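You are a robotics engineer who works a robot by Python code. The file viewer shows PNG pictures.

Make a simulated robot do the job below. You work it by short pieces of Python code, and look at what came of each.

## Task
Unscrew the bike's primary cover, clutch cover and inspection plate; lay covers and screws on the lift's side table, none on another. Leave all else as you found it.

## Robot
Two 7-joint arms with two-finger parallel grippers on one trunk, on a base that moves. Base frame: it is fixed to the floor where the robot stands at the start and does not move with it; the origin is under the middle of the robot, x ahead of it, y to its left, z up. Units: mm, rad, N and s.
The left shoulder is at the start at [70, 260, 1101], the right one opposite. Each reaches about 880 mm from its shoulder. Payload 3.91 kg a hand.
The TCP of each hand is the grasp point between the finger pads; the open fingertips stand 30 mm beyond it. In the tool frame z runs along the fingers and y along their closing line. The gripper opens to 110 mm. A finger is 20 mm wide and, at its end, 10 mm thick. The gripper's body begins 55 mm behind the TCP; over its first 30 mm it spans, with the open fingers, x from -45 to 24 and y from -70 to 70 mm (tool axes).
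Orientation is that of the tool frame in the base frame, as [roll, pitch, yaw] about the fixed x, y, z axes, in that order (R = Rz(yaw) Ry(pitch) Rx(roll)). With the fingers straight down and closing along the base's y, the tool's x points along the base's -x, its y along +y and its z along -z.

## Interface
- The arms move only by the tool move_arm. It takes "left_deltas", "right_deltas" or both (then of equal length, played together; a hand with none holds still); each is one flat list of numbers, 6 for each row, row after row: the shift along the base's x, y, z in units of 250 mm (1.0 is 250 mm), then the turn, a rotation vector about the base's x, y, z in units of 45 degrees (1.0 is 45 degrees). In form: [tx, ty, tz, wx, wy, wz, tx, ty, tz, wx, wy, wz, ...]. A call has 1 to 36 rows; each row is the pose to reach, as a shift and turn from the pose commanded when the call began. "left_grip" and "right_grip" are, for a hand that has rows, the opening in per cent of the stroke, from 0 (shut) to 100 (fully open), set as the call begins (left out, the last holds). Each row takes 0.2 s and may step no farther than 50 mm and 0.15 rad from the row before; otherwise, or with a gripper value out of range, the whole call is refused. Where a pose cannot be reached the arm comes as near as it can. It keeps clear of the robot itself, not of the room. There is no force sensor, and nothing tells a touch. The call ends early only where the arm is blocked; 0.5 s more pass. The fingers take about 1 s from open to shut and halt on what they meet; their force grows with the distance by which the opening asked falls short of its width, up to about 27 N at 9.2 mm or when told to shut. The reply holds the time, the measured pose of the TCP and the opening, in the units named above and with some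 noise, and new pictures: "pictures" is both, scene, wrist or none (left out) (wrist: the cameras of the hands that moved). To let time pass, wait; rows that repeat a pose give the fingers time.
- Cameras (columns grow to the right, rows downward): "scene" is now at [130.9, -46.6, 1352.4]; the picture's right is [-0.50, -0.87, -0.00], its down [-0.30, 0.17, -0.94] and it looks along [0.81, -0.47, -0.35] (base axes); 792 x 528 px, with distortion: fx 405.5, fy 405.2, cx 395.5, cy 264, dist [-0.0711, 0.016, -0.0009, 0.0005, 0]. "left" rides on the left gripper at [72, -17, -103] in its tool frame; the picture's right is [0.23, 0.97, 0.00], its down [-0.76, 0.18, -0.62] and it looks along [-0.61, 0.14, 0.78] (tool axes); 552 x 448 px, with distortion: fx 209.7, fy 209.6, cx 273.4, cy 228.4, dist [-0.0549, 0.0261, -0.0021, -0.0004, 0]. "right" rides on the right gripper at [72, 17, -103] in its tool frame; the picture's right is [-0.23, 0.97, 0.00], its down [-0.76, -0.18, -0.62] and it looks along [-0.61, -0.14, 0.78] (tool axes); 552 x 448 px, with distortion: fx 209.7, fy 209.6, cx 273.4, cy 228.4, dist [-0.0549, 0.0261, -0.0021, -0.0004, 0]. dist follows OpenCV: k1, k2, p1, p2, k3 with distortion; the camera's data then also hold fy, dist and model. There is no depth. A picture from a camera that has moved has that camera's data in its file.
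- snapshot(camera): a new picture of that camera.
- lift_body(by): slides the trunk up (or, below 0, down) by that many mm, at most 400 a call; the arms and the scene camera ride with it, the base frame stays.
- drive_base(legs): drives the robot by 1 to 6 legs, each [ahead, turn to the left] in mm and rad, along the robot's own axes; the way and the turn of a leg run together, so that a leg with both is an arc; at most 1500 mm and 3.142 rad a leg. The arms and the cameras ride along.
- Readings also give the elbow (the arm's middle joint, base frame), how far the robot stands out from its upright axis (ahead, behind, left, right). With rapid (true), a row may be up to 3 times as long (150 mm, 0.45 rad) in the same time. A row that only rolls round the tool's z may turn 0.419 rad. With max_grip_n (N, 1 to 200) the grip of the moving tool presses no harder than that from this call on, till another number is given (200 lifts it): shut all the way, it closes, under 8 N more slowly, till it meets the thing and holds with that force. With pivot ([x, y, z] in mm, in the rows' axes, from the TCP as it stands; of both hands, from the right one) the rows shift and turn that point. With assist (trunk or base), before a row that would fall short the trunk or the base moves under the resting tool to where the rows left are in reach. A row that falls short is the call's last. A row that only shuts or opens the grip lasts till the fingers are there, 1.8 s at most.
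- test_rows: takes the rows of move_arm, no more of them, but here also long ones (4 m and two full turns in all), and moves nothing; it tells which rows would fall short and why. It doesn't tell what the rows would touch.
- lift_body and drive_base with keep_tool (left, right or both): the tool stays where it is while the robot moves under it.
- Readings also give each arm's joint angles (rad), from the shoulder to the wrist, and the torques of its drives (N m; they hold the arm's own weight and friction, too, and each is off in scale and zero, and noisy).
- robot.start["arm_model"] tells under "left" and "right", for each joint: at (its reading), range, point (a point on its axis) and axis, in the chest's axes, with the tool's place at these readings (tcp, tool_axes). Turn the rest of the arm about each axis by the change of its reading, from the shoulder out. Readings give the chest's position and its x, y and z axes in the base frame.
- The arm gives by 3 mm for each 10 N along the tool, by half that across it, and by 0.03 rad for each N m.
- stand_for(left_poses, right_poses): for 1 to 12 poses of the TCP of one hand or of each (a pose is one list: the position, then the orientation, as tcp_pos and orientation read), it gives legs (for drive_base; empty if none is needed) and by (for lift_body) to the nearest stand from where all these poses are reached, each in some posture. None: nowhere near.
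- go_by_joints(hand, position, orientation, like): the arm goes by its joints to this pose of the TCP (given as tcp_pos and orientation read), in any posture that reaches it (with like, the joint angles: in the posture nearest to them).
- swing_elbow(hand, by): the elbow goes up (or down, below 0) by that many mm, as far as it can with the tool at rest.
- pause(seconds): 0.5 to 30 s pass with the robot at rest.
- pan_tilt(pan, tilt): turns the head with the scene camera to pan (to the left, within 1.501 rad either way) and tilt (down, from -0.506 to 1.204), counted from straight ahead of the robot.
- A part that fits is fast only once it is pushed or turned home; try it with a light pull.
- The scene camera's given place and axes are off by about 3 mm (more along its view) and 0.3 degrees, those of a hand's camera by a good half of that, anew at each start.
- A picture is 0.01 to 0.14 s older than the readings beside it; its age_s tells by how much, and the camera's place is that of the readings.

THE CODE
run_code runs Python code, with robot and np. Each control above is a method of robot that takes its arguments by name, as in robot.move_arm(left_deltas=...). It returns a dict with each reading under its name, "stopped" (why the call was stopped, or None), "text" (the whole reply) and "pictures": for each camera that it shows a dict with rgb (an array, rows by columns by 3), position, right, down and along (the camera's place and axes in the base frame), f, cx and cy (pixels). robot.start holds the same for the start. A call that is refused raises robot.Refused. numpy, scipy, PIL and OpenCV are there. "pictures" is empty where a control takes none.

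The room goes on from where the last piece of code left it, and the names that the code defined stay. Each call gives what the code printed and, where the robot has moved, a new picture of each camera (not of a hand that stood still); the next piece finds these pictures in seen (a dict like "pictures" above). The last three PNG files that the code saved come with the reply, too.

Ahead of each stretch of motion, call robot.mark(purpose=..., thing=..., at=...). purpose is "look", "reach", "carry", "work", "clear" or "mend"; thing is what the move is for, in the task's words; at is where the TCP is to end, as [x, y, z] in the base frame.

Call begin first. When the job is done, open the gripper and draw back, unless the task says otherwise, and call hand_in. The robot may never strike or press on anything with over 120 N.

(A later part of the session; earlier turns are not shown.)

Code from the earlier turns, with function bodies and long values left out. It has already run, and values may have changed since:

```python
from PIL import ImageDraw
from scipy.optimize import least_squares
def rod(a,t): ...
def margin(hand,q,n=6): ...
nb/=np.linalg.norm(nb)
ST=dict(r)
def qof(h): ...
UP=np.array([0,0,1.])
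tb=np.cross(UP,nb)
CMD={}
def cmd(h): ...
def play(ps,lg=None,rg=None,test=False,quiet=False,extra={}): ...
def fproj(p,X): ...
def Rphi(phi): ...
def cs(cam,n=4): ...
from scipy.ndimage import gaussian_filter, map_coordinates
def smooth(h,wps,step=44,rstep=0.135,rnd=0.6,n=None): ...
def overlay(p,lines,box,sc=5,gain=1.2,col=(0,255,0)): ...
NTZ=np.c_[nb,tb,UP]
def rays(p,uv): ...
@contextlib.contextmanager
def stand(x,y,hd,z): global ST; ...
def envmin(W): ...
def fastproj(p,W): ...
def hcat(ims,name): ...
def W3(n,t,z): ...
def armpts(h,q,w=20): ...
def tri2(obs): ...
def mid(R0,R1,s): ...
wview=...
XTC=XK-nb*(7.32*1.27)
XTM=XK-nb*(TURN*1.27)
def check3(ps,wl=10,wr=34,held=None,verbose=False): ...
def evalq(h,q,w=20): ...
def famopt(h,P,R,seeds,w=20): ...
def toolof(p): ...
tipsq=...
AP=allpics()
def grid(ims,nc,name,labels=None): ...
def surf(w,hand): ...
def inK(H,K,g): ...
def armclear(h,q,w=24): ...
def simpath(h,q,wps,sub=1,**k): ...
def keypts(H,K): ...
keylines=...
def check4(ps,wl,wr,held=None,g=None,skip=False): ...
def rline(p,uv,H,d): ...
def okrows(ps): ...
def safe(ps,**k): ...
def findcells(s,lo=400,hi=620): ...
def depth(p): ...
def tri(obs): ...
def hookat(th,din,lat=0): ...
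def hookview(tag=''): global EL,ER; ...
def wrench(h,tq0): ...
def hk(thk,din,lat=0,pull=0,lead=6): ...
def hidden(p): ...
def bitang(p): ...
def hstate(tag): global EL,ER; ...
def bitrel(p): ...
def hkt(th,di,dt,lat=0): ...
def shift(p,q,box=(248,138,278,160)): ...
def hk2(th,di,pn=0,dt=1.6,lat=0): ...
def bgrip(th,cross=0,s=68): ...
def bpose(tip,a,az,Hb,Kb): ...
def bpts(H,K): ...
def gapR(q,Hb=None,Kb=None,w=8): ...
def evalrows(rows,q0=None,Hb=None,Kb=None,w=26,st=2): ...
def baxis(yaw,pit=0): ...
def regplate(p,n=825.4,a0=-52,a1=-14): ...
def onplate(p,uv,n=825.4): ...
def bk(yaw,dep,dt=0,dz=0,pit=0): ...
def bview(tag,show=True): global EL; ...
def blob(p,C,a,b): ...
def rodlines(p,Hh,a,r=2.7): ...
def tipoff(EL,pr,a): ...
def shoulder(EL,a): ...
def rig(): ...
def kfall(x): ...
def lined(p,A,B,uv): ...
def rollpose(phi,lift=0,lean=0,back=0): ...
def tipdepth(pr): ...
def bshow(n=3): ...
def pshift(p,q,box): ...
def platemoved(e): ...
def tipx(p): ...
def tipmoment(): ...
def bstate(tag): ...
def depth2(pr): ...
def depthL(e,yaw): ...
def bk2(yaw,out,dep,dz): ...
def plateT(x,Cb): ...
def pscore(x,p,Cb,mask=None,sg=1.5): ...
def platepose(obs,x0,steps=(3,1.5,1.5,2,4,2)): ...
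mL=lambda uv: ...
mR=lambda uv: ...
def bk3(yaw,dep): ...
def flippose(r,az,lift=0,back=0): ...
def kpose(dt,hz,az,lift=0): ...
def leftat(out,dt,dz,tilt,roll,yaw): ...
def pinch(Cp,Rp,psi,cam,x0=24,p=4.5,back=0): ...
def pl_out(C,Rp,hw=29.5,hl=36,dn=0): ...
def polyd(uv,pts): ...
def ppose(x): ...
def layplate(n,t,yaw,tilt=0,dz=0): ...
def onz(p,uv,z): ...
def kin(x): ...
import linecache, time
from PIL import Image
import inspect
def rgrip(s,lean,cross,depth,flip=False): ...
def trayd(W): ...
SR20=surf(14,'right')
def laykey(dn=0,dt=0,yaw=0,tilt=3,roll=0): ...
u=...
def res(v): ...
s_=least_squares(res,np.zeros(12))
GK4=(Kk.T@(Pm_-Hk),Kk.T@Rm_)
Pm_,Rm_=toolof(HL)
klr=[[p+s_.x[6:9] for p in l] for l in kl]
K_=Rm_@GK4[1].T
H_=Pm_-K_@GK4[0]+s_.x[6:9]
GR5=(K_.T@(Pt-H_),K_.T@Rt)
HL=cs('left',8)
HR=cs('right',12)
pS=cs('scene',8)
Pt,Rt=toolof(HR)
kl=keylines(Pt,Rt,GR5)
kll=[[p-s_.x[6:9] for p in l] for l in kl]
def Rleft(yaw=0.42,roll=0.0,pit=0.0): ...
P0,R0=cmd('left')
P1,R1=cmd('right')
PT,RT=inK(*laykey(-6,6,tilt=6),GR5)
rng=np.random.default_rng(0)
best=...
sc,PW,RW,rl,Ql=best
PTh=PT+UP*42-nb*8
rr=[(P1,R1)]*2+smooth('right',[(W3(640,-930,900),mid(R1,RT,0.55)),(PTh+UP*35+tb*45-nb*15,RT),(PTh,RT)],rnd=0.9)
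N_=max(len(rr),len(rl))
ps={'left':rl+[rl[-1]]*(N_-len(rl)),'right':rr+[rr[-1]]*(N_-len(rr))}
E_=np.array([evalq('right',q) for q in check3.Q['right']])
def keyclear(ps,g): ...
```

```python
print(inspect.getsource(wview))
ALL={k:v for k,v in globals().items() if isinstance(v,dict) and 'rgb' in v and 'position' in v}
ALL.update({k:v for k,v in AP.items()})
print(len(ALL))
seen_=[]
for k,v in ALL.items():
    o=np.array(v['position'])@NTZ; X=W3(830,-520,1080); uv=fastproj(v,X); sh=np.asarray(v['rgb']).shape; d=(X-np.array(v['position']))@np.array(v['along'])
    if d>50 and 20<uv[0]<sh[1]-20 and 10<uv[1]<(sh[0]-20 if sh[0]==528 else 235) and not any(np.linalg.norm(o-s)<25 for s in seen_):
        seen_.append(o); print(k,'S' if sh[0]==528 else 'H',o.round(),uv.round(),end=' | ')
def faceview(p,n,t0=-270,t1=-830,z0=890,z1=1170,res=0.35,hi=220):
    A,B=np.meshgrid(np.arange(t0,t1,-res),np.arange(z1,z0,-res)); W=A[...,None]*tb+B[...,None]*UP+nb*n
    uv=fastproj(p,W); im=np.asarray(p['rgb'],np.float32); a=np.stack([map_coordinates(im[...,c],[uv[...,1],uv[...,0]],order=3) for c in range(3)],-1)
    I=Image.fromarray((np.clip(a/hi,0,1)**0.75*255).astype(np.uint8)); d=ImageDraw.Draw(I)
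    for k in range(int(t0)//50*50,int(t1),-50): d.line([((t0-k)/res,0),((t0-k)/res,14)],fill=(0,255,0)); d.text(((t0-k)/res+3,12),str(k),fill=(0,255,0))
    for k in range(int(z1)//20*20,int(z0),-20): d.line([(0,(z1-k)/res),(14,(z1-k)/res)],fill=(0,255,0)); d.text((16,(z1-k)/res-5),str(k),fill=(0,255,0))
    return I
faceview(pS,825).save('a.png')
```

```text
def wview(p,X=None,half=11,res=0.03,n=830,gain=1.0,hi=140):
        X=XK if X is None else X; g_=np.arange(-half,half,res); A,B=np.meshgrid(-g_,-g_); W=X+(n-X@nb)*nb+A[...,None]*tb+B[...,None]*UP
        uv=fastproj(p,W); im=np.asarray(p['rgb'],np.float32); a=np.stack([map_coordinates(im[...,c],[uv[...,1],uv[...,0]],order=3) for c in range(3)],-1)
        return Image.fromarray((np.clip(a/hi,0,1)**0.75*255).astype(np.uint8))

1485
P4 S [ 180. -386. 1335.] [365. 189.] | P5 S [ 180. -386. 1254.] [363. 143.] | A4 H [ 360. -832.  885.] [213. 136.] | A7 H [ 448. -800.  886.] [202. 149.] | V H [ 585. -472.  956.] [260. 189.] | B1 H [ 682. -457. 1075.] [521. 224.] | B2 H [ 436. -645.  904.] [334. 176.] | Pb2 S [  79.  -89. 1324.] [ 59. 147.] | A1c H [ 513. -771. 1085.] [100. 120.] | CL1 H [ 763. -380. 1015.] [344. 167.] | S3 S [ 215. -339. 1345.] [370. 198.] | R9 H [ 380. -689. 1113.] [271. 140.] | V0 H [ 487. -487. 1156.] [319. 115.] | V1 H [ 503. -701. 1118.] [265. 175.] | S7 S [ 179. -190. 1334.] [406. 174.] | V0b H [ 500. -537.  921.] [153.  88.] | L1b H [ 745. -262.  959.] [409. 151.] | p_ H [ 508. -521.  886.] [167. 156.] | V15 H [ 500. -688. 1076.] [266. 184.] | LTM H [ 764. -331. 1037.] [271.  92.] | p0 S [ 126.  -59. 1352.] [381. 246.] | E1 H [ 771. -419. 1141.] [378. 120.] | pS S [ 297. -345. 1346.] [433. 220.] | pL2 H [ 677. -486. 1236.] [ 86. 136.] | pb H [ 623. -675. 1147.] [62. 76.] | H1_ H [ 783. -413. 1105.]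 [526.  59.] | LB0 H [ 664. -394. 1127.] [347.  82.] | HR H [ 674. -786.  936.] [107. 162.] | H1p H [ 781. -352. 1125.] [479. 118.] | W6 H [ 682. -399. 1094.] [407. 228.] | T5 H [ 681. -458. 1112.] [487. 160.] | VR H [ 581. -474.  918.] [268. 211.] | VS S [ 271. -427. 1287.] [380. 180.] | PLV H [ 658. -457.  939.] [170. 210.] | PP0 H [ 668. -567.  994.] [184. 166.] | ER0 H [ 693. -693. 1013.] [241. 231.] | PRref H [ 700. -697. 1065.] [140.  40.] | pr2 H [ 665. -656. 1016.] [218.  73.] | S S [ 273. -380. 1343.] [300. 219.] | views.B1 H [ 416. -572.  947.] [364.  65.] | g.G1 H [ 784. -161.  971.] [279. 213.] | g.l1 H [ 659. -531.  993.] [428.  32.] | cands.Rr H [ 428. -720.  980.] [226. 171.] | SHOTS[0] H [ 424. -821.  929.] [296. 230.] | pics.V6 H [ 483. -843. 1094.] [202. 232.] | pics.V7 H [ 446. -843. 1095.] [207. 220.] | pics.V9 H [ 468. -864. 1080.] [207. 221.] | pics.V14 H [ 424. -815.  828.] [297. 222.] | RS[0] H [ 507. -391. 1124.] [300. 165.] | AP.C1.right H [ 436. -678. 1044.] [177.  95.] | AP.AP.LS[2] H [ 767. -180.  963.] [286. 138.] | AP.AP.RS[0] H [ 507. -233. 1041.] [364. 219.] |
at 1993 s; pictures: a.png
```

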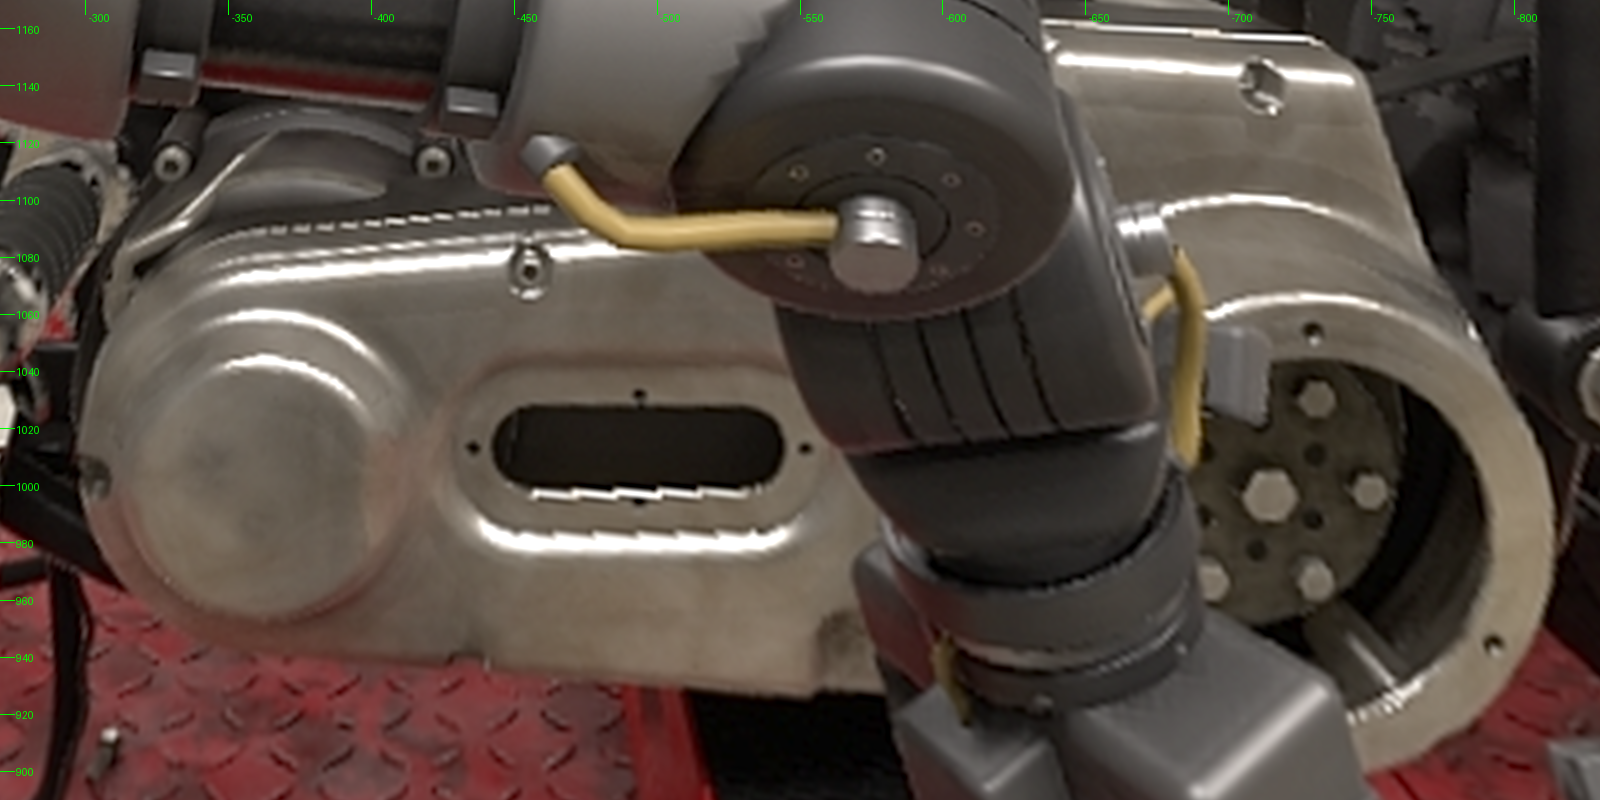

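```python
def lab(k,g=1.4,sc=1.5):
    p=ALL[k]; I=Image.fromarray(np.clip(np.asarray(p['rgb'],float)[:270]*g,0,255).astype(np.uint8)).resize((int(552*sc),int(270*sc)),Image.LANCZOS); ImageDraw.Draw(I).text((5,5),k+str((np.array(p['position'])@NTZ).round()),fill=(0,255,0)); return I
grid([lab(k) for k in('E1','H1_','H1p','pL2','LTM','CL1','g.G1','AP.AP.LS[2]')],2,'a.png')
faceview(ALL['VS'],825).save('b.png')
```

```text
at 1993 s; pictures: a.png, b.png
```

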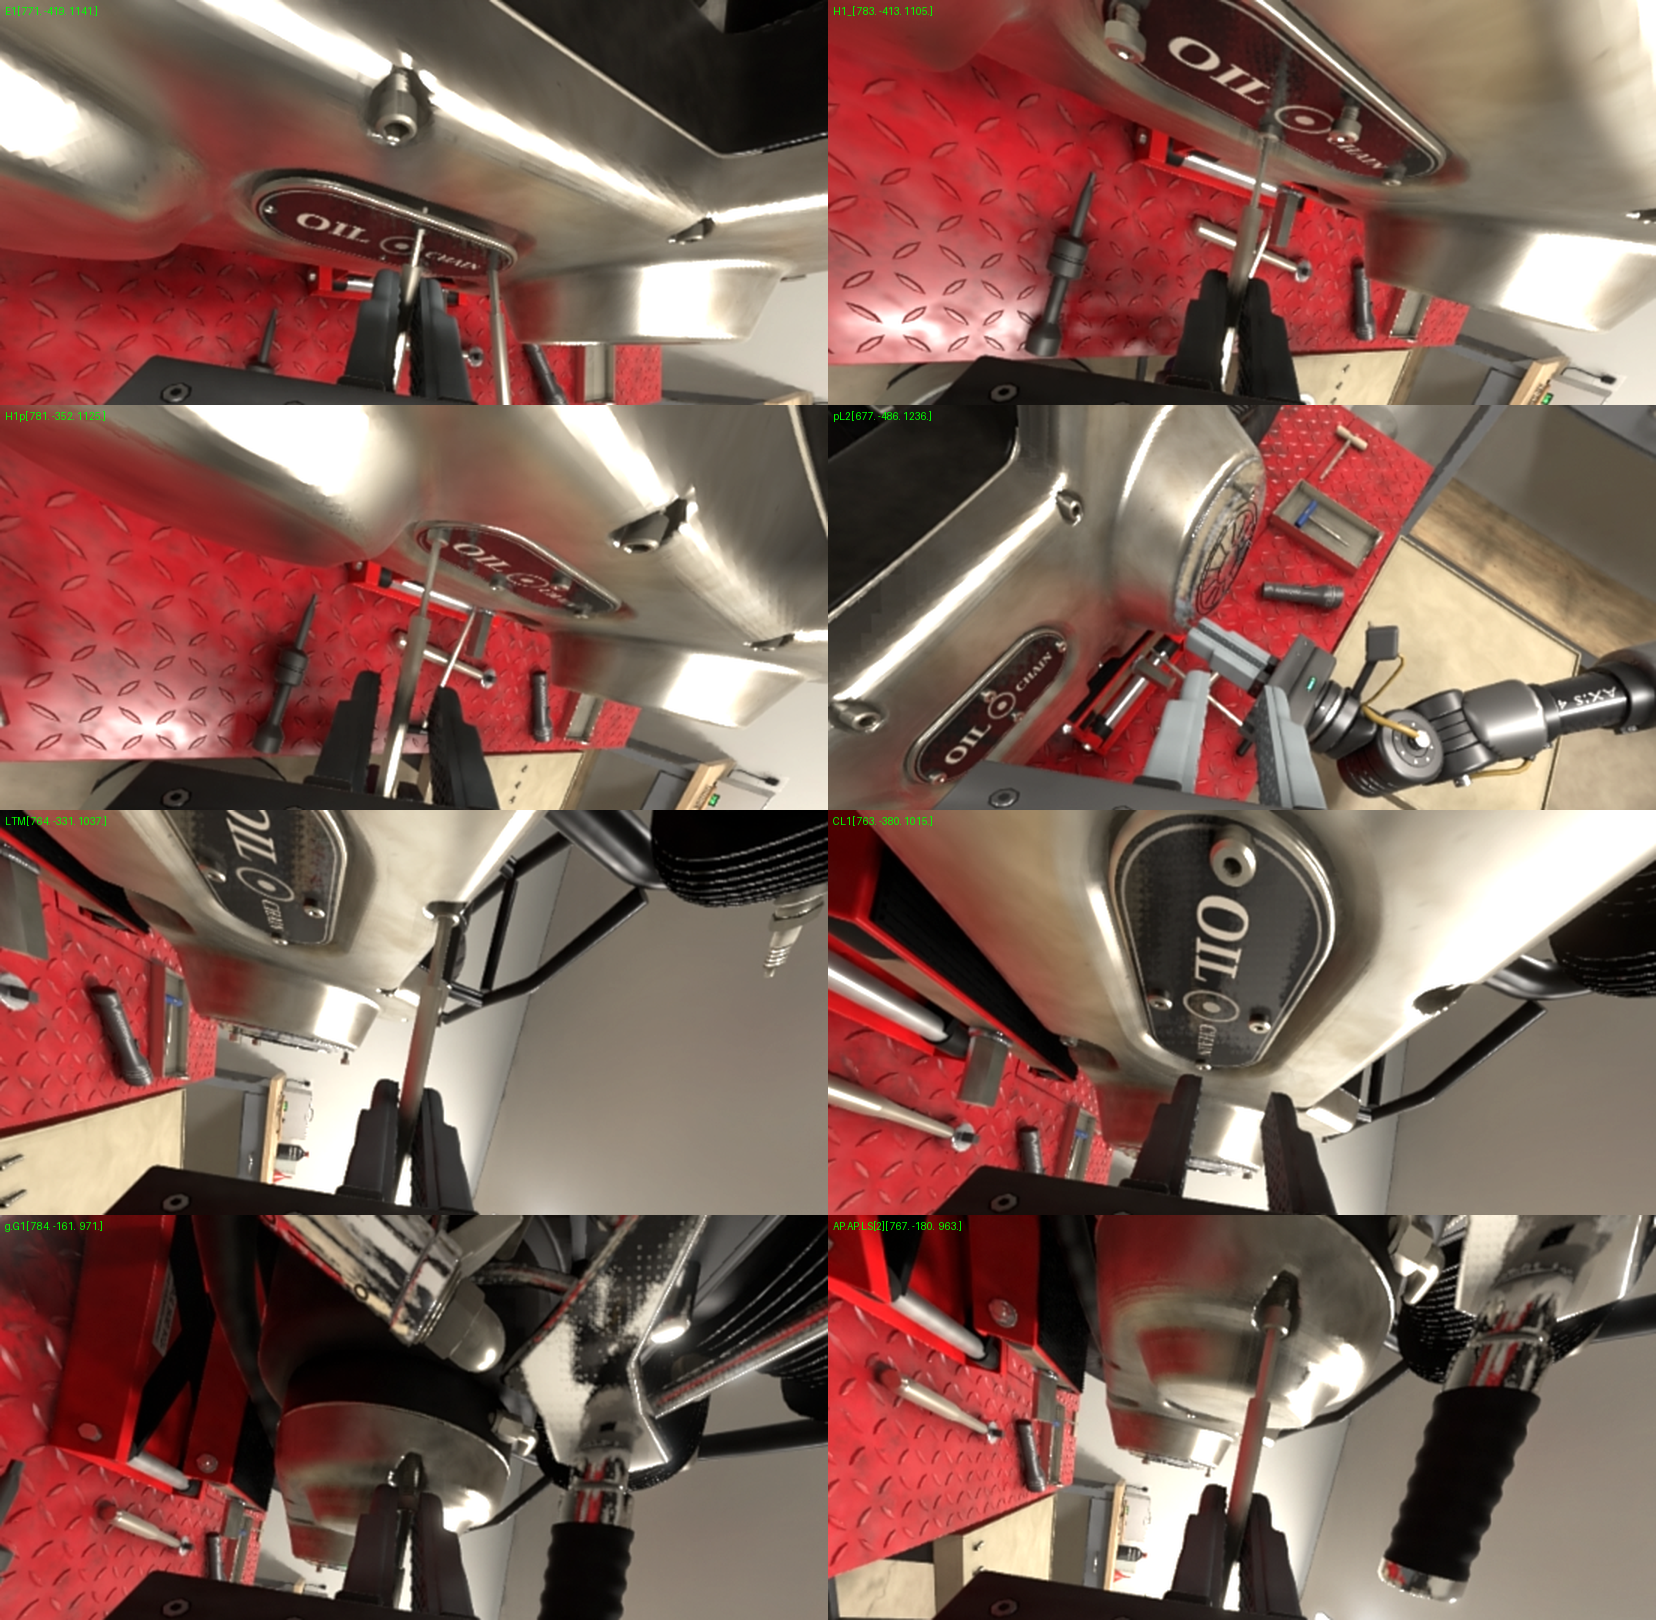

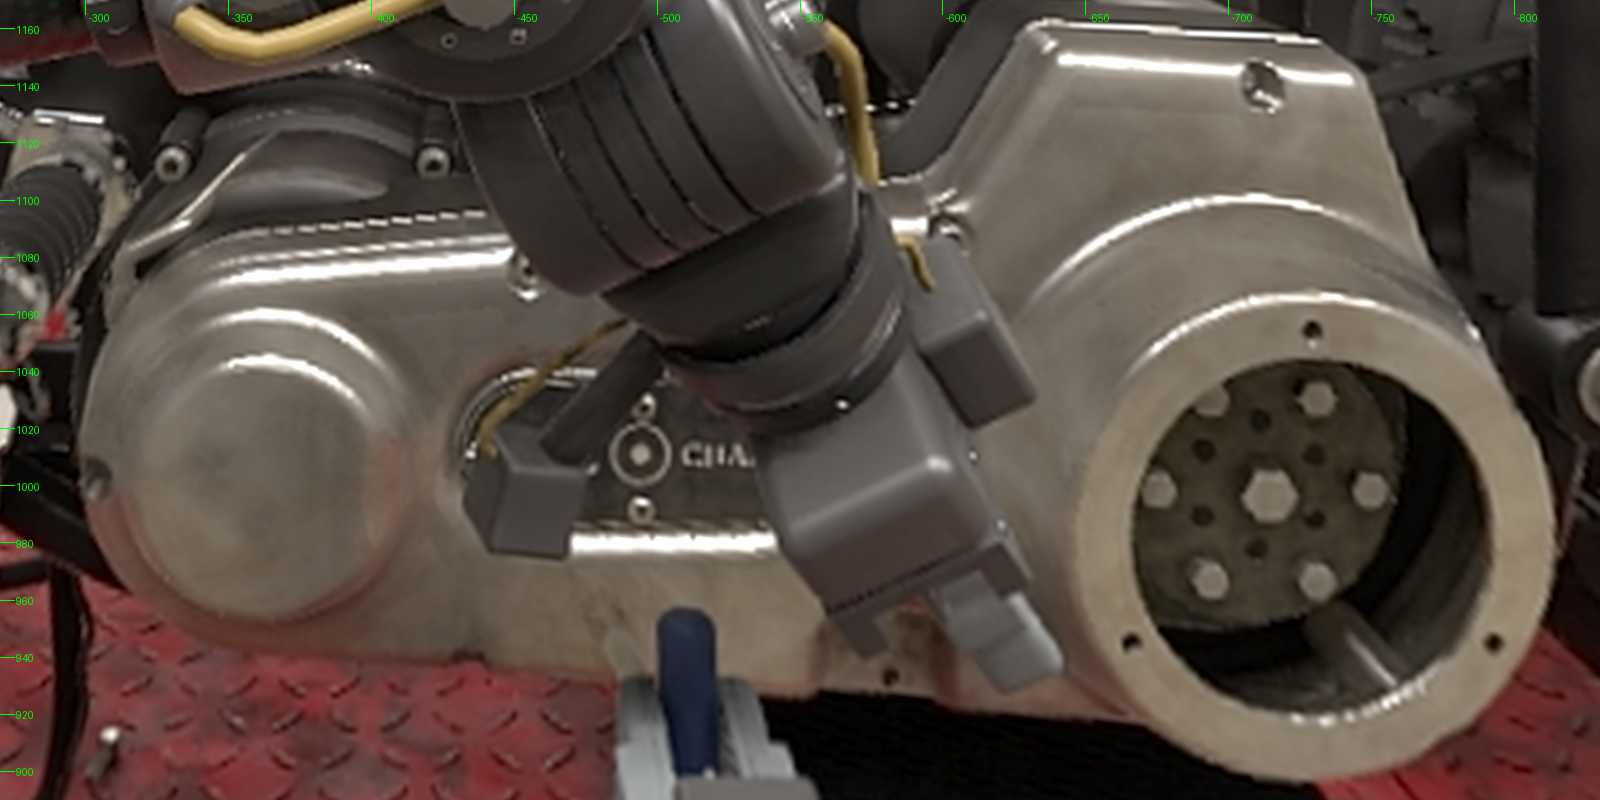

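```python
E1_,pL2_,H1p_=ALL['E1'],ALL['pL2'],ALL['H1p']
f15=lambda x,y:np.array([x/1.5-0.5,y/1.5-0.5])
X,e=tri2([(E1_,f15(722,155)),(pL2_,f15(1014-828,466-405))]); print('seam corner',(X@NTZ).round(1),e)
def lres(v):
    A=W3(v[0],-450,v[1]); d=-tb*np.cos(v[2])+UP*np.sin(v[2]); e=[rline(E1_,f15(*uv),A,d) for uv in((497,0),(600,72),(690,134))]+[rline(pL2_,f15(x-828,y-405),A,d) for x,y in((828,612),(920,538),(1000,476))]
    e+=[rline(pS,fastproj(pS,W3(825,t_,z_)),A,d)*0.7 for t_,z_ in((-450,1096),(-400,1091.7))]; return e
s2=least_squares(lres,[850,1085,0.08]); print('seam n,z at t=-450, slope',s2.x.round(3),np.round(s2.fun,1))
# clutch opening from two scene views
VS_=ALL['VS']
def onn(p,uv,n):
    r_=rays(p,np.array([uv],float))[0]; o=np.array(p['position']); return (o+r_*(n-o@nb)/(r_@nb))@NTZ
fv=lambda p,x,y,n:onn(p,fastproj(p,W3(825,-270-x*0.35,1170-y*0.35)),n).round(1)
print('ring holes',[fv(VS_,*q,776.5) for q in((1313,331),(1131,642),(1494,643))])
print('inner',[fv(VS_,*q,776.5) for q in((1315,360),(1133,540),(1492,540),(1315,720))],'outer',[fv(VS_,*q,776.5) for q in((1315,300),(1072,540),(1553,540),(1315,780))])
print('hub depth',[(n_,fv(VS_,1270,495,n_)) for n_ in(790,800,810,820)])
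print('slot',[fv(pS,*q,831) for q in((640,405),(640,490),(492,447),(785,447))])
print('outline',[fv(VS_,*q,835) for q in((80,450),(130,600),(300,655),(600,680),(900,700),(1140,722),(1355,70),(1050,45),(945,205))])
for k in findcells('ZT',0,760)[:0]: pass
print(findcells('squeeze_rows',0,760),findcells('liftb',0,760))
```

```text
seam corner [ 852.1 -596.4 1099.9] [array([-3.8,  4.3]), array([-3.4, -3.6])]
seam n,z at t=-450, slope [ 852.888 1087.79     0.084] [ 1.4  1.4  1.5 -0.1 -0.4 -2.5 -1.  -1.1]
ring holes [array([ 776.5, -703.1, 1074.5]), array([ 776.5, -644.9,  975.2]), array([ 776.5, -760.9,  974.8])]
inner [array([ 776.5, -703.7, 1065.2]), array([ 776.5, -645.6, 1007.7]), array([ 776.5, -760.2, 1007.7]), array([ 776.5, -703.7,  950.2])] outer [array([ 776.5, -703.7, 1084.4]), array([ 776.5, -626.1, 1007.7]), array([ 776.5, -779.7, 1007.7]), array([ 776.5, -703.7,  931.1])]
hub depth [(790, array([ 790. , -696.3, 1015. ])), (800, array([ 800. , -701.5, 1009.8])), (810, array([ 810. , -706.7, 1004.6])), (820, array([ 820. , -711.9,  999.4]))]
slot [array([ 831. , -494.7, 1025.4]), array([ 831. , -494.7,  995.4]), array([ 831. , -442.4, 1010.6]), array([ 831. , -546. , 1010.6])]
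outline [array([ 835. , -295.7, 1007.6]), array([ 835. , -313.5,  954.1]), array([ 835. , -374.1,  934.5]), array([ 835. , -481. ,  925.6]), array([ 835. , -587.9,  918.5]), array([ 835. , -673.4,  910.6]), array([ 835., -750., 1143.]), array([ 835. , -641.3, 1151.9]), array([ 835. , -603.9, 1094.9])]
[486, 487, 494, 495, 496] [496, 497]
at 1993 s; pictures: none, as the robot has not moved
```

```python
def ztop(t): return 1087.8+0.084*(-450-t)
def zbot(t): return 925.6-0.075*(-481-t)
def gripL(top=True,t=-472,yaw=0.35,cam=1,ntip=847):
    sl=0.04 if top else -0.04; zc=(ztop(t)-1+1026)/2 if top else (zbot(t)+996)/2
    z=nb*np.cos(yaw)-tb*np.sin(yaw); x=(tb*np.cos(yaw)+nb*np.sin(yaw))*cam; R=rod(nb,-sl)@np.c_[x,np.cross(z,x),z]; return W3(ntip,t,zc)-R[:,2]*30,R
def gripR(a=np.pi,yaw=0.0,cam=1,ntip=798,tilt=0.1):
    er=UP*np.cos(a)-tb*np.sin(a); et=np.cross(er,nb); z=nb*np.cos(tilt)+er*np.sin(tilt); z=z*np.cos(yaw)+et*np.sin(yaw); x=(et-z*(et@z))*cam; x/=np.linalg.norm(x); R=np.c_[x,np.cross(z,x),z]
    return W3(776.5,-702.7,1008)+er*67+z*((ntip-776.5)/(z@nb)-30),R
OC=W3(853,-546,905)
def onT(P,R,n0=88,t0=-1031,z=720.5,yaw=0,pitch=np.pi/2): A=rod(UP,yaw)@rod(tb,pitch); return W3(n0,t0,z)+A@(P-OC),A@R
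sl=[qof('left'),[1.9,0.7,-1.7,2.1,-0.5,-0.5,1.3],[1.0,0.5,-0.8,1.8,0,0,1.5],[1.0,0.5,-0.8,1.8,0,0,-1.5]]; sr=[qof('right'),[1.3,0.9,-1.4,1.7,0,0,1.5],[1.3,0.9,-1.4,1.7,0,0,-1.5],[1.3,0.9,-1.4,1.7,0,0,2.6]]
b_=W3(-300,-900,0); TS=(b_[0],b_[1],0.097-0.3,1056)
for top in(True,False):
  for cam in(1,-1):
    for yaw in(0.15,0.4):
        P,R=gripL(top,yaw=yaw,cam=cam); a=famopt('left',P,R,sl); b=famopt('left',P-nb*90,R,sl)
        with stand(*TS): c=famopt('left',*onT(P,R),sl)
        print('L top',top,'cam',cam,'yaw',yaw,a[0],a[4],'| out',b[0],b[4],'| table',c and (c[0],c[4]))
for an in(0,np.pi/2,np.pi*0.75,np.pi):
  for cam in(1,-1):
        P,R=gripR(an,cam=cam); a=famopt('right',P,R,sr); b=famopt('right',P-nb*90,R,sr)
        with stand(*TS): c=famopt('right',*onT(P,R),sr)
        print('R',round(an,2),'camdir',(R[:,0]@NTZ).round(1),a and (a[0],a[4]),'| out',b and b[0],'| table',c and (c[0],c[4]))
for nm,X in(('TM',XTM),('TC',XTC)):
    print(nm,[(ph,(lambda b:b and (b[0],b[4].tolist()))(famopt('right',X-nb*24,Rphi(ph),sr))) for ph in(0,1.5,3)])
```

```text
L top True cam 1 yaw 0.15 0.4 [ 1.48  0.33 -1.23  1.83 -1.05 -1.58  0.77] | out 0.15 [ 1.52  0.37 -1.49  2.14 -0.12 -1.86  0.08] | table (np.float64(0.49), array([ 1.78,  0.3 , -2.07,  1.73, -0.96,  0.1 ,  1.77]))
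L top True cam 1 yaw 0.4 0.53 [ 1.07  0.39 -1.01  1.94  0.44 -1.18 -0.93] | out 0.31 [ 1.17  0.34 -0.82  2.21 -1.1  -1.56  0.43] | table (np.float64(0.62), array([ 1.66,  0.51, -1.94,  1.85, -0.84, -0.04,  1.65]))
L top True cam -1 yaw 0.15 0.4 [ 1.49  0.34 -1.24  1.83 -1.   -1.58 -2.41] | out 0.11 [ 1.15  0.2  -0.86  2.12 -0.94 -1.9  -2.88] | table (np.float64(0.49), array([ 1.79,  0.29, -2.08,  1.73, -0.95,  0.1 , -1.36]))
L top True cam -1 yaw 0.4 0.53 [ 1.08  0.4  -1.02  1.94  0.44 -1.18  2.22] | out 0.3 [ 1.14  0.31 -0.77  2.21 -1.16 -1.57 -2.7 ] | table (np.float64(0.62), array([ 1.66,  0.51, -1.94,  1.85, -0.84, -0.04, -1.49]))
L top False cam 1 yaw 0.15 0.43 [ 1.69  0.35 -2.03  1.85  0.11 -1.57  0.28] | out 0.14 [ 1.55  0.34 -1.79  2.1  -0.23 -1.87  0.4 ] | table (np.float64(0.47), array([ 1.79,  0.26, -2.03,  2.04, -0.98, -0.05,  2.  ]))
L top False cam 1 yaw 0.4 0.63 [ 1.38  0.51 -1.78  1.89  0.79 -1.15 -0.64] | out 0.35 [ 1.49  0.41 -1.55  2.16 -1.11 -1.63  1.04] | table (np.float64(0.38), array([ 1.54,  0.51, -1.75,  2.14, -1.03, -0.24,  1.8 ]))
L top False cam -1 yaw 0.15 0.43 [ 1.64  0.35 -1.85  1.84 -0.4  -1.58 -2.51] | out 0.14 [ 1.56  0.34 -1.8   2.1  -0.22 -1.87 -2.75] | table (np.float64(0.47), array([ 1.78,  0.26, -2.02,  2.04, -0.99, -0.06, -1.15]))
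L top False cam -1 yaw 0.4 0.58 [ 1.31  0.51 -1.68  1.89  0.79 -1.13  2.42] | out 0.35 [ 1.53  0.42 -1.6   2.16 -1.04 -1.63 -2.11] | table (np.float64(0.38), array([ 1.52,  0.51, -1.73,  2.14, -1.04, -0.24, -1.34]))
R 0 camdir [0. 1. 0.] (np.float64(0.58), array([ 1.  ,  0.46, -0.79,  1.93,  0.07, -0.97,  2.39])) | out 0.26 | table (np.float64(0.41), array([ 1.87,  0.13, -2.16,  1.37, -1.03,  0.32, -2.17]))
R 0 camdir [-0. -1. -0.] (np.float64(0.59), array([ 1.81,  0.63, -1.98,  1.93,  0.36, -1.03,  0.01])) | out 0.26 | table (np.float64(0.42), array([ 1.87,  0.13, -2.14,  1.36, -1.04,  0.31,  0.96]))
R 1.57 camdir [0. 0. 1.] (np.float64(0.62), array([ 1.24,  0.73, -1.31,  1.9 ,  0.21, -0.96, -1.96])) | out 0.3 | table (np.float64(0.34), array([ 1.94,  0.26, -2.23,  1.58, -1.1 ,  0.3 , -0.59]))
R 1.57 camdir [-0. -0. -1.] (np.float64(0.62), array([ 1.15,  0.71, -1.17,  1.9 ,  0.18, -0.95,  1.1 ])) | out 0.3 | table (np.float64(0.34), array([ 1.94,  0.26, -2.22,  1.58, -1.1 ,  0.29,  2.55]))
R 2.36 camdir [ 0.  -0.7  0.7] (np.float64(0.63), array([ 1.17,  0.7 , -1.32,  1.89,  0.21, -0.95, -1.2 ])) | out 0.31 | table (np.float64(0.36), array([ 1.96,  0.29, -2.2 ,  1.75, -1.11,  0.31,  0.3 ]))
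R 2.36 camdir [-0.   0.7 -0.7] (np.float64(0.63), array([ 1.13,  0.69, -1.25,  1.89,  0.2 , -0.95,  1.91])) | out 0.31 | table (np.float64(0.2), array([ 2.04,  0.23, -2.36,  1.77, -0.93,  0.36, -2.78]))
R 3.14 camdir [-0. -1.  0.] (np.float64(0.62), array([ 1.57,  0.62, -1.94,  1.89,  0.34, -1.  , -0.06])) | out 0.31 | table (np.float64(0.41), array([ 1.95,  0.27, -2.15,  1.83, -1.06,  0.34,  1.21]))
R 3.14 camdir [ 0.  1. -0.] (np.float64(0.49), array([ 0.94,  0.55, -1.02,  1.89,  0.14, -0.94,  2.5 ])) | out 0.31 | table (np.float64(0.4), array([ 1.95,  0.27, -2.14,  1.83, -1.07,  0.33, -1.94]))
TM [(0, (np.float64(0.45), [1.57, 0.04, -1.48, 1.63, -0.12, -1.34, -1.54])), (1.5, (np.float64(0.45), [1.56, 0.04, -1.48, 1.63, -0.09, -1.34, -0.07])), (3, (np.float64(0.45), [1.55, 0.04, -1.48, 1.63, -0.05, -1.34, 1.38]))]
TC [(0, (np.float64(0.72), [1.71, 0.39, -1.59, 1.8, -0.3, -1.14, -1.24])), (1.5, (np.float64(0.72), [1.7, 0.39, -1.58, 1.8, -0.3, -1.14, 0.24])), (3, (np.float64(0.72), [1.72, 0.39, -1.59, 1.8, -0.3, -1.14, 1.76]))]
at 1993 s; pictures: none, as the robot has not moved
```

```python
P0,R0=cmd('left'); P1,R1=cmd('right'); PGL,RGL=gripL(False,yaw=0.45,cam=1)
qTM=np.array([1.57,0.04,-1.48,1.63,-0.12,-1.34,0]); RS_=[armpts('right',np.r_[qTM[:6],a],20) for a in(-2,-1,0,1,2,3)]; RA=np.concatenate([a for a,b in RS_]); Rr_=np.concatenate([b for a,b in RS_]); RA=np.r_[RA,RA-nb*60]; Rr_=np.r_[Rr_,Rr_]
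rng=np.random.default_rng(0); out=[]; t0=time.time()
while time.time()-t0<40:
    PW=W3(rng.uniform(620,740),rng.uniform(-400,-280),rng.uniform(900,1000)); RW=Rleft(rng.uniform(0.5,1.1),0,rng.uniform(0,0.5))
    rl,Ql=simpath('left',qof('left'),[(P0-R0[:,2]*60,R0),(PW,RW)],rnd=0.6); r2,Q2=simpath('left',Ql[-1],[(PGL-nb*45,RGL),(PGL,RGL),(PGL-nb*50,RGL)])
    A_,a_=armpts('left',Ql[-1],90); dr=(np.linalg.norm(A_[:,None]-RA[None],axis=2)-a_[:,None]-Rr_[None]).min()
    sc=min(min(margin('left',q,7) for q in list(Ql)+list(Q2)),min(armclear('left',q,90) for q in Ql[3::2])/110,armclear('left',Ql[-1],90)/110,dr/110)
    out.append((round(min(sc,0.3)-0.004*(len(rl)+len(r2)),3),round(sc,2),PW,RW,rl,Ql,Q2,dr))
out.sort(key=lambda x:-x[0]); [print(o[:2],(o[2]@NTZ).round(),(o[3][:,2]@NTZ).round(2),o[5][-1].round(2),o[6][-3].round(2),len(o[4]),len(o[6]),round(o[7])) for o in out[:4]]
_,sc,PW,RW,rl,Ql,Q2,_=out[0]
rr=[(P1,R1)]*1+smooth('right',[(P1-tb*45-UP*12,R1),(W3(635,-930,900),mid(R1,RT,0.55)),(PTh+UP*35+tb*45-nb*15,RT),(PTh,RT)],rnd=0.9)
N_=max(len(rr),len(rl)+1); ll=[(P0-R0[:,2]*14,R0)]+rl; ps={'left':ll+[ll[-1]]*(N_-len(ll)),'right':rr+[rr[-1]]*(N_-len(rr))}
m,g_=check4(ps,20,3,'right',GR5); print(check4.o[:6].round().T); kc=keyclear(rr,GR5); print(kc.min(0))
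if g_[2]>8 and g_[0]>15 and m[5]>0.18 and kc.min()>15 and okrows(ps):
    robot.mark(purpose='carry',thing='blue hex key, back to its tray',at=[float(v) for v in PT])
    print(safe(ps)); HR=cs('right',12); pS=cs('scene',8); Pt,Rt=toolof(HR); kl=keylines(Pt,Rt,GR5); u=fproj(pS,np.array(kl).reshape(-1,3)).mean(0).astype(int); print(ST['right_gripper_width'],qof('right').round(2),u)
    Hs,Ks=laykey(tilt=-3); home=[[Hs+Ks[:,0]*43,Hs-Ks[:,0]*43],[Hs,Hs+Ks[:,2]*120]]
    hcat([overlay(HR,kl+home,(170,110,380,280),4,gain=1.5),overlay(pS,kl+home,(u[0]-60,u[1]-55,min(791,u[0]+80),u[1]+65),6,gain=1.4)],'a.png')
```

```text
(np.float64(0.137), np.float64(0.23)) [ 732. -349.  911.] [ 0.72 -0.67 -0.2 ] [ 1.3   1.02 -1.66  2.27  0.19 -0.74 -0.25] [ 1.18  0.52 -1.53  1.97  0.79 -1.09 -0.88] 18 6 29
(np.float64(0.122), np.float64(0.22)) [ 703. -353.  914.] [ 0.58 -0.78 -0.26] [ 1.39  1.08 -1.68  2.29 -0.01 -0.56 -0.13] [ 1.18  0.52 -1.53  1.97  0.8  -1.1  -0.89] 17 7 26
(np.float64(0.106), np.float64(0.2)) [ 730. -331.  911.] [ 0.73 -0.56 -0.39] [ 1.59  1.   -1.76  2.31 -0.35 -0.86  0.31] [ 1.29  0.53 -1.68  1.98  0.85 -1.13 -0.81] 18 6 29
(np.float64(0.106), np.float64(0.21)) [ 732. -335.  926.] [ 0.79 -0.6  -0.1 ] [ 1.16  1.01 -1.61  2.31  0.47 -0.83 -0.52] [ 1.14  0.51 -1.47  1.98  0.79 -1.09 -0.93] 19 6 37
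rows 21 {'arms': 18.0, 'envL': 29.0, 'envR': 24.0, 'forearms': 43.0, 'furn': 132.0, 'mgL': 0.25, 'mgR': 0.4} qL [ 1.3   1.02 -1.67  2.27  0.19 -0.74 -0.25] qR [ 1.49  0.78 -1.61  0.43 -0.83  0.21  0.95]
   hand-hand, arm-arm, key-hand, key-env [14. 92.  4. 20.] at [ 0  0  0 20]
[[ 14.  56. 100. 130. 163. 198.]
 [ 92. 141. 183. 215. 246. 278.]
 [  4.   6.   6.  29.  60.  95.]
 [ 96.  94.  95.  91.  73.  60.]]
[20.5   26.329]
at 1993 s; pictures: none, as the robot has not moved
```

```python
ll=[(P0-R0[:,2]*d,R0) for d in(14,42)]; old=CMD['left']; CMD['left']=ll[-1]; ll+=smooth('left',[(P0-R0[:,2]*75,mid(R0,RW,0.06)),(PW,RW)],rnd=0.6); CMD['left']=old
rr=[(P1,R1)]*2+smooth('right',[(P1-tb*45-UP*12,R1),(W3(635,-930,900),mid(R1,RT,0.55)),(PTh+UP*35+tb*45-nb*15,RT),(PTh,RT)],rnd=0.9)
N_=max(len(rr),len(ll)); ps={'left':ll+[ll[-1]]*(N_-len(ll)),'right':rr+[rr[-1]]*(N_-len(rr))}
m,g_=check4(ps,20,3,'right',GR5); print(check4.o[:7].round().T); kc=keyclear(rr,GR5); print(kc.min(0))
if check4.o[1:,2].min()>12 and m[5]>0.18 and kc.min()>15 and okrows(ps):
    robot.mark(purpose='carry',thing='blue hex key, back to its tray',at=[float(v) for v in PT])
    print(safe(ps)); HR=cs('right',12); pS=cs('scene',8); Pt,Rt=toolof(HR); kl=keylines(Pt,Rt,GR5); u=fproj(pS,np.array(kl).reshape(-1,3)).mean(0).astype(int); print(ST['right_gripper_width'],qof('right').round(2),u)
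    Hs,Ks=laykey(tilt=-3); home=[[Hs+Ks[:,0]*43,Hs-Ks[:,0]*43],[Hs,Hs+Ks[:,2]*120]]
    hcat([overlay(HR,kl+home,(170,110,380,280),4,gain=1.5),overlay(pS,kl+home,(u[0]-60,u[1]-55,min(791,u[0]+80),u[1]+65),6,gain=1.4)],'a.png')
```

```text
rows 22 {'arms': 18.0, 'envL': 27.0, 'envR': 24.0, 'forearms': 48.0, 'furn': 132.0, 'mgL': 0.25, 'mgR': 0.4} qL [ 1.3   1.02 -1.66  2.27  0.18 -0.74 -0.25] qR [ 1.49  0.78 -1.61  0.43 -0.83  0.21  0.95]
   hand-hand, arm-arm, key-hand, key-env [14. 92.  4. 20.] at [ 0  0  0 21]
[[ 14.  31.  81. 114. 143. 175. 211.]
 [ 92. 114. 156. 193. 225. 257. 289.]
 [  4.  18.   7.  22.  41.  72. 108.]
 [ 96.  96.  94.  95.  91.  73.  60.]]
[20.5   26.329]
at 1993 s; pictures: none, as the robot has not moved
```

```python
bk=-R0[:,2]+0.3*R0[:,0]; bk/=np.linalg.norm(bk)
ll=[(P0+bk*d,R0) for d in(14,45)]; old=CMD['left']; CMD['left']=ll[-1]; ll+=smooth('left',[(P0+bk*85,mid(R0,RW,0.06)),(PW,RW)],rnd=0.6); CMD['left']=old
N_=max(len(rr),len(ll)); ps={'left':ll+[ll[-1]]*(N_-len(ll)),'right':rr+[rr[-1]]*(N_-len(rr))}
m,g_=check4(ps,20,3,'right',GR5); print(check4.o[:7].round().T); kc=keyclear(rr,GR5); print(kc.min(0))
if check4.o[1:,2].min()>12 and g_[0]>8 and m[5]>0.18 and m[1]>20 and kc.min()>15 and okrows(ps):
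    robot.mark(purpose='carry',thing='blue hex key, back to its tray',at=[float(v) for v in PT])
    print(safe(ps)); HR=cs('right',12); pS=cs('scene',8); Pt,Rt=toolof(HR); kl=keylines(Pt,Rt,GR5); u=fproj(pS,np.array(kl).reshape(-1,3)).mean(0).astype(int); print(ST['right_gripper_width'],qof('right').round(2),u)
    Hs,Ks=laykey(tilt=-3); home=[[Hs+Ks[:,0]*43,Hs-Ks[:,0]*43],[Hs,Hs+Ks[:,2]*120]]
    hcat([overlay(HR,kl+home,(170,110,380,280),4,gain=1.5),overlay(pS,kl+home,(u[0]-60,u[1]-55,min(791,u[0]+80),u[1]+65),6,gain=1.4)],'a.png')
```

```text
rows 22 {'arms': 14.0, 'envL': 25.0, 'envR': 24.0, 'forearms': 44.0, 'furn': 132.0, 'mgL': 0.25, 'mgR': 0.4} qL [ 1.28  1.02 -1.65  2.27  0.18 -0.74 -0.25] qR [ 1.49  0.78 -1.61  0.43 -0.83  0.21  0.95]
   hand-hand, arm-arm, key-hand, key-env [10. 89.  4. 20.] at [ 0  0  0 21]
[[ 10.  30.  79. 109. 134. 166. 201.]
 [ 89. 104. 143. 180. 213. 245. 278.]
 [  4.  25.  29.  26.  38.  63.  99.]
 [ 96.  96.  94.  95.  91.  73.  60.]]
[20.5   26.329]
True
2.0 [ 1.5   0.77 -1.66  0.43 -0.81  0.24  0.99] [709 309]
at 1997 s; pictures: scene, right, left, a.png
```

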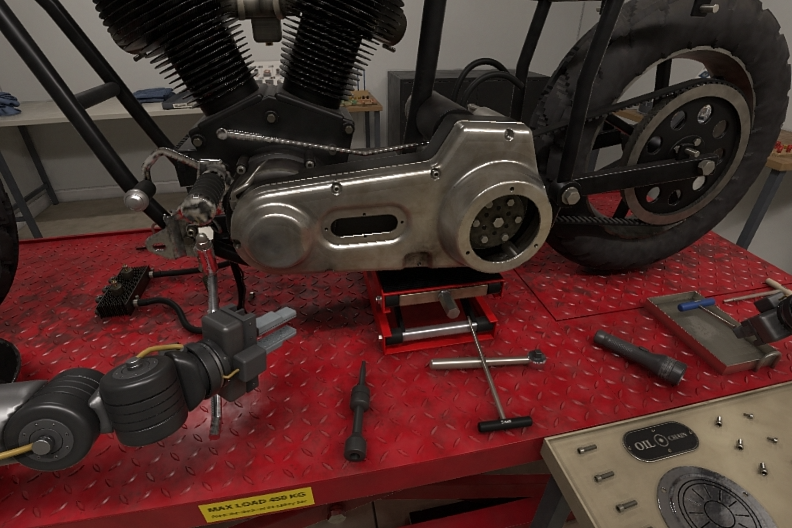

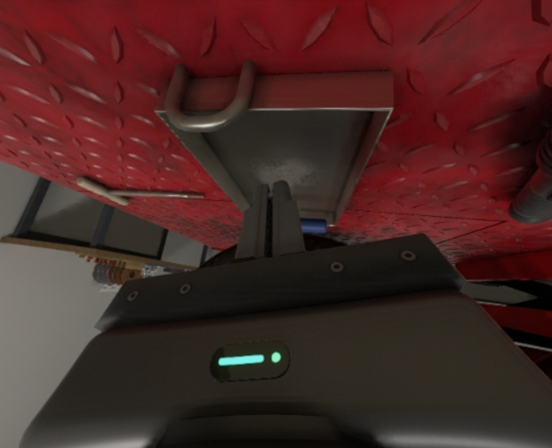

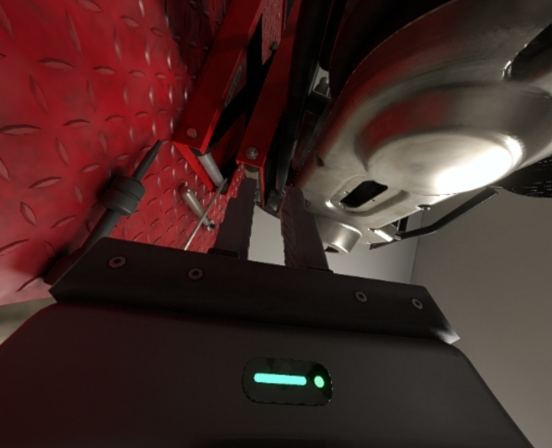

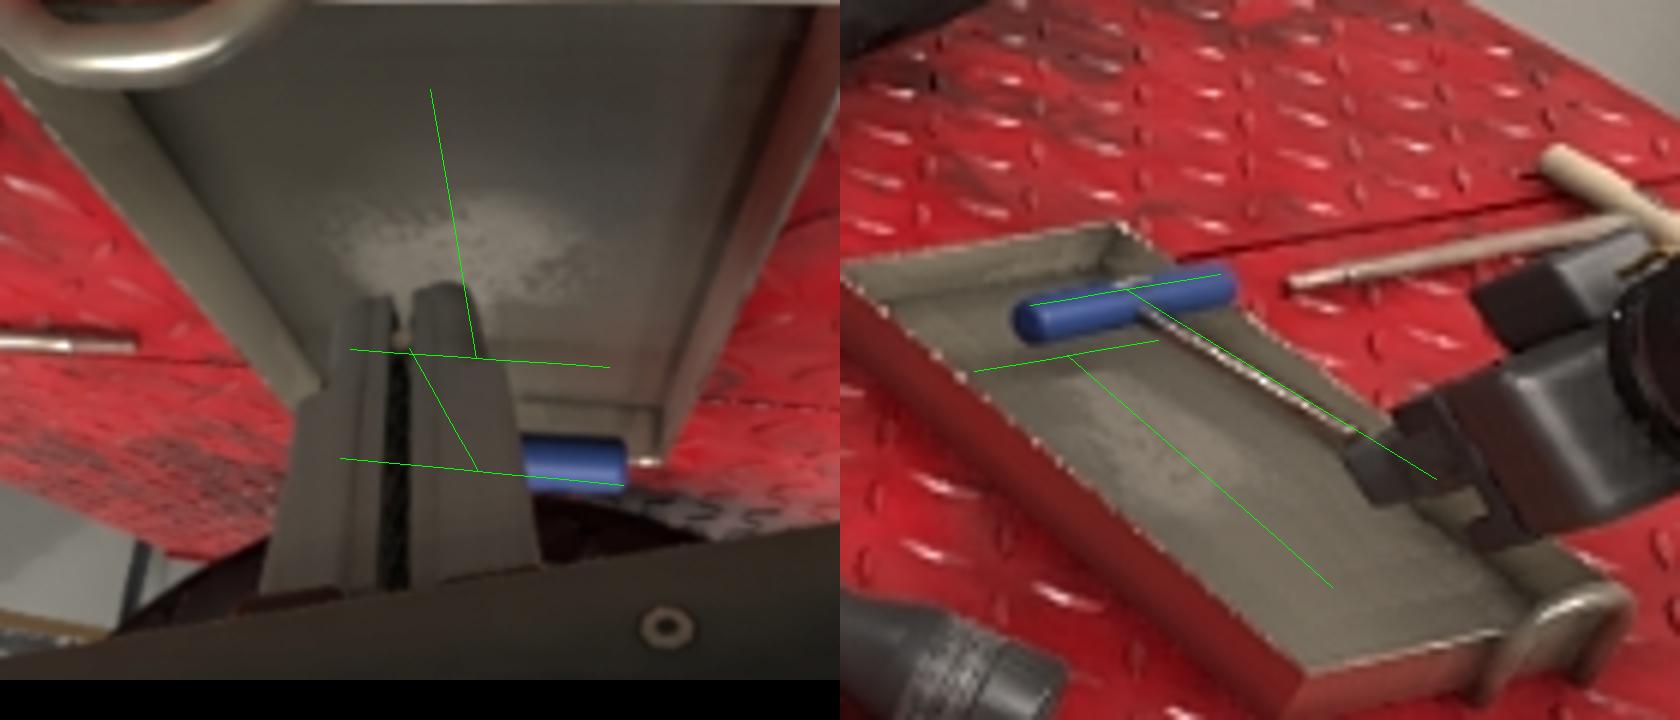

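```python
Pt,Rt=toolof(HR); e=Pt-cmd('right')[0]; print((e@NTZ).round(1))
P5,R5=inK(*laykey(-3,3,tilt=5),GR5); P5=P5+UP*4.0-e*0.8; print('finger gap',trayd(surf(3,'right')@R5.T+P5+e).min().round(1),trayd(surf(12,'right')@R5.T+P5+e).min().round(1))
ok=safe({'right':[(P5+UP*20-nb*4,R5),(P5+UP*7,R5),(P5+UP*2,R5),(P5,R5)]})
HR=cs('right',12); pS=cs('scene',12); Pt,Rt=toolof(HR); kl=keylines(Pt,Rt,GR5); print(((Pt-P5)@NTZ).round(1),ST['right_gripper_width'])
hcat([overlay(HR,kl+home,(190,110,380,280),4,gain=1.5),overlay(pS,kl+home,(655,290,785,390),8,gain=1.4)],'a.png')
```

```text
[ 0.2  0.5 -0. ]
finger gap 4.6 3.4
[ 0.3 -0.7  0.8] 2.0
at 1999 s; pictures: scene, right, a.png
```

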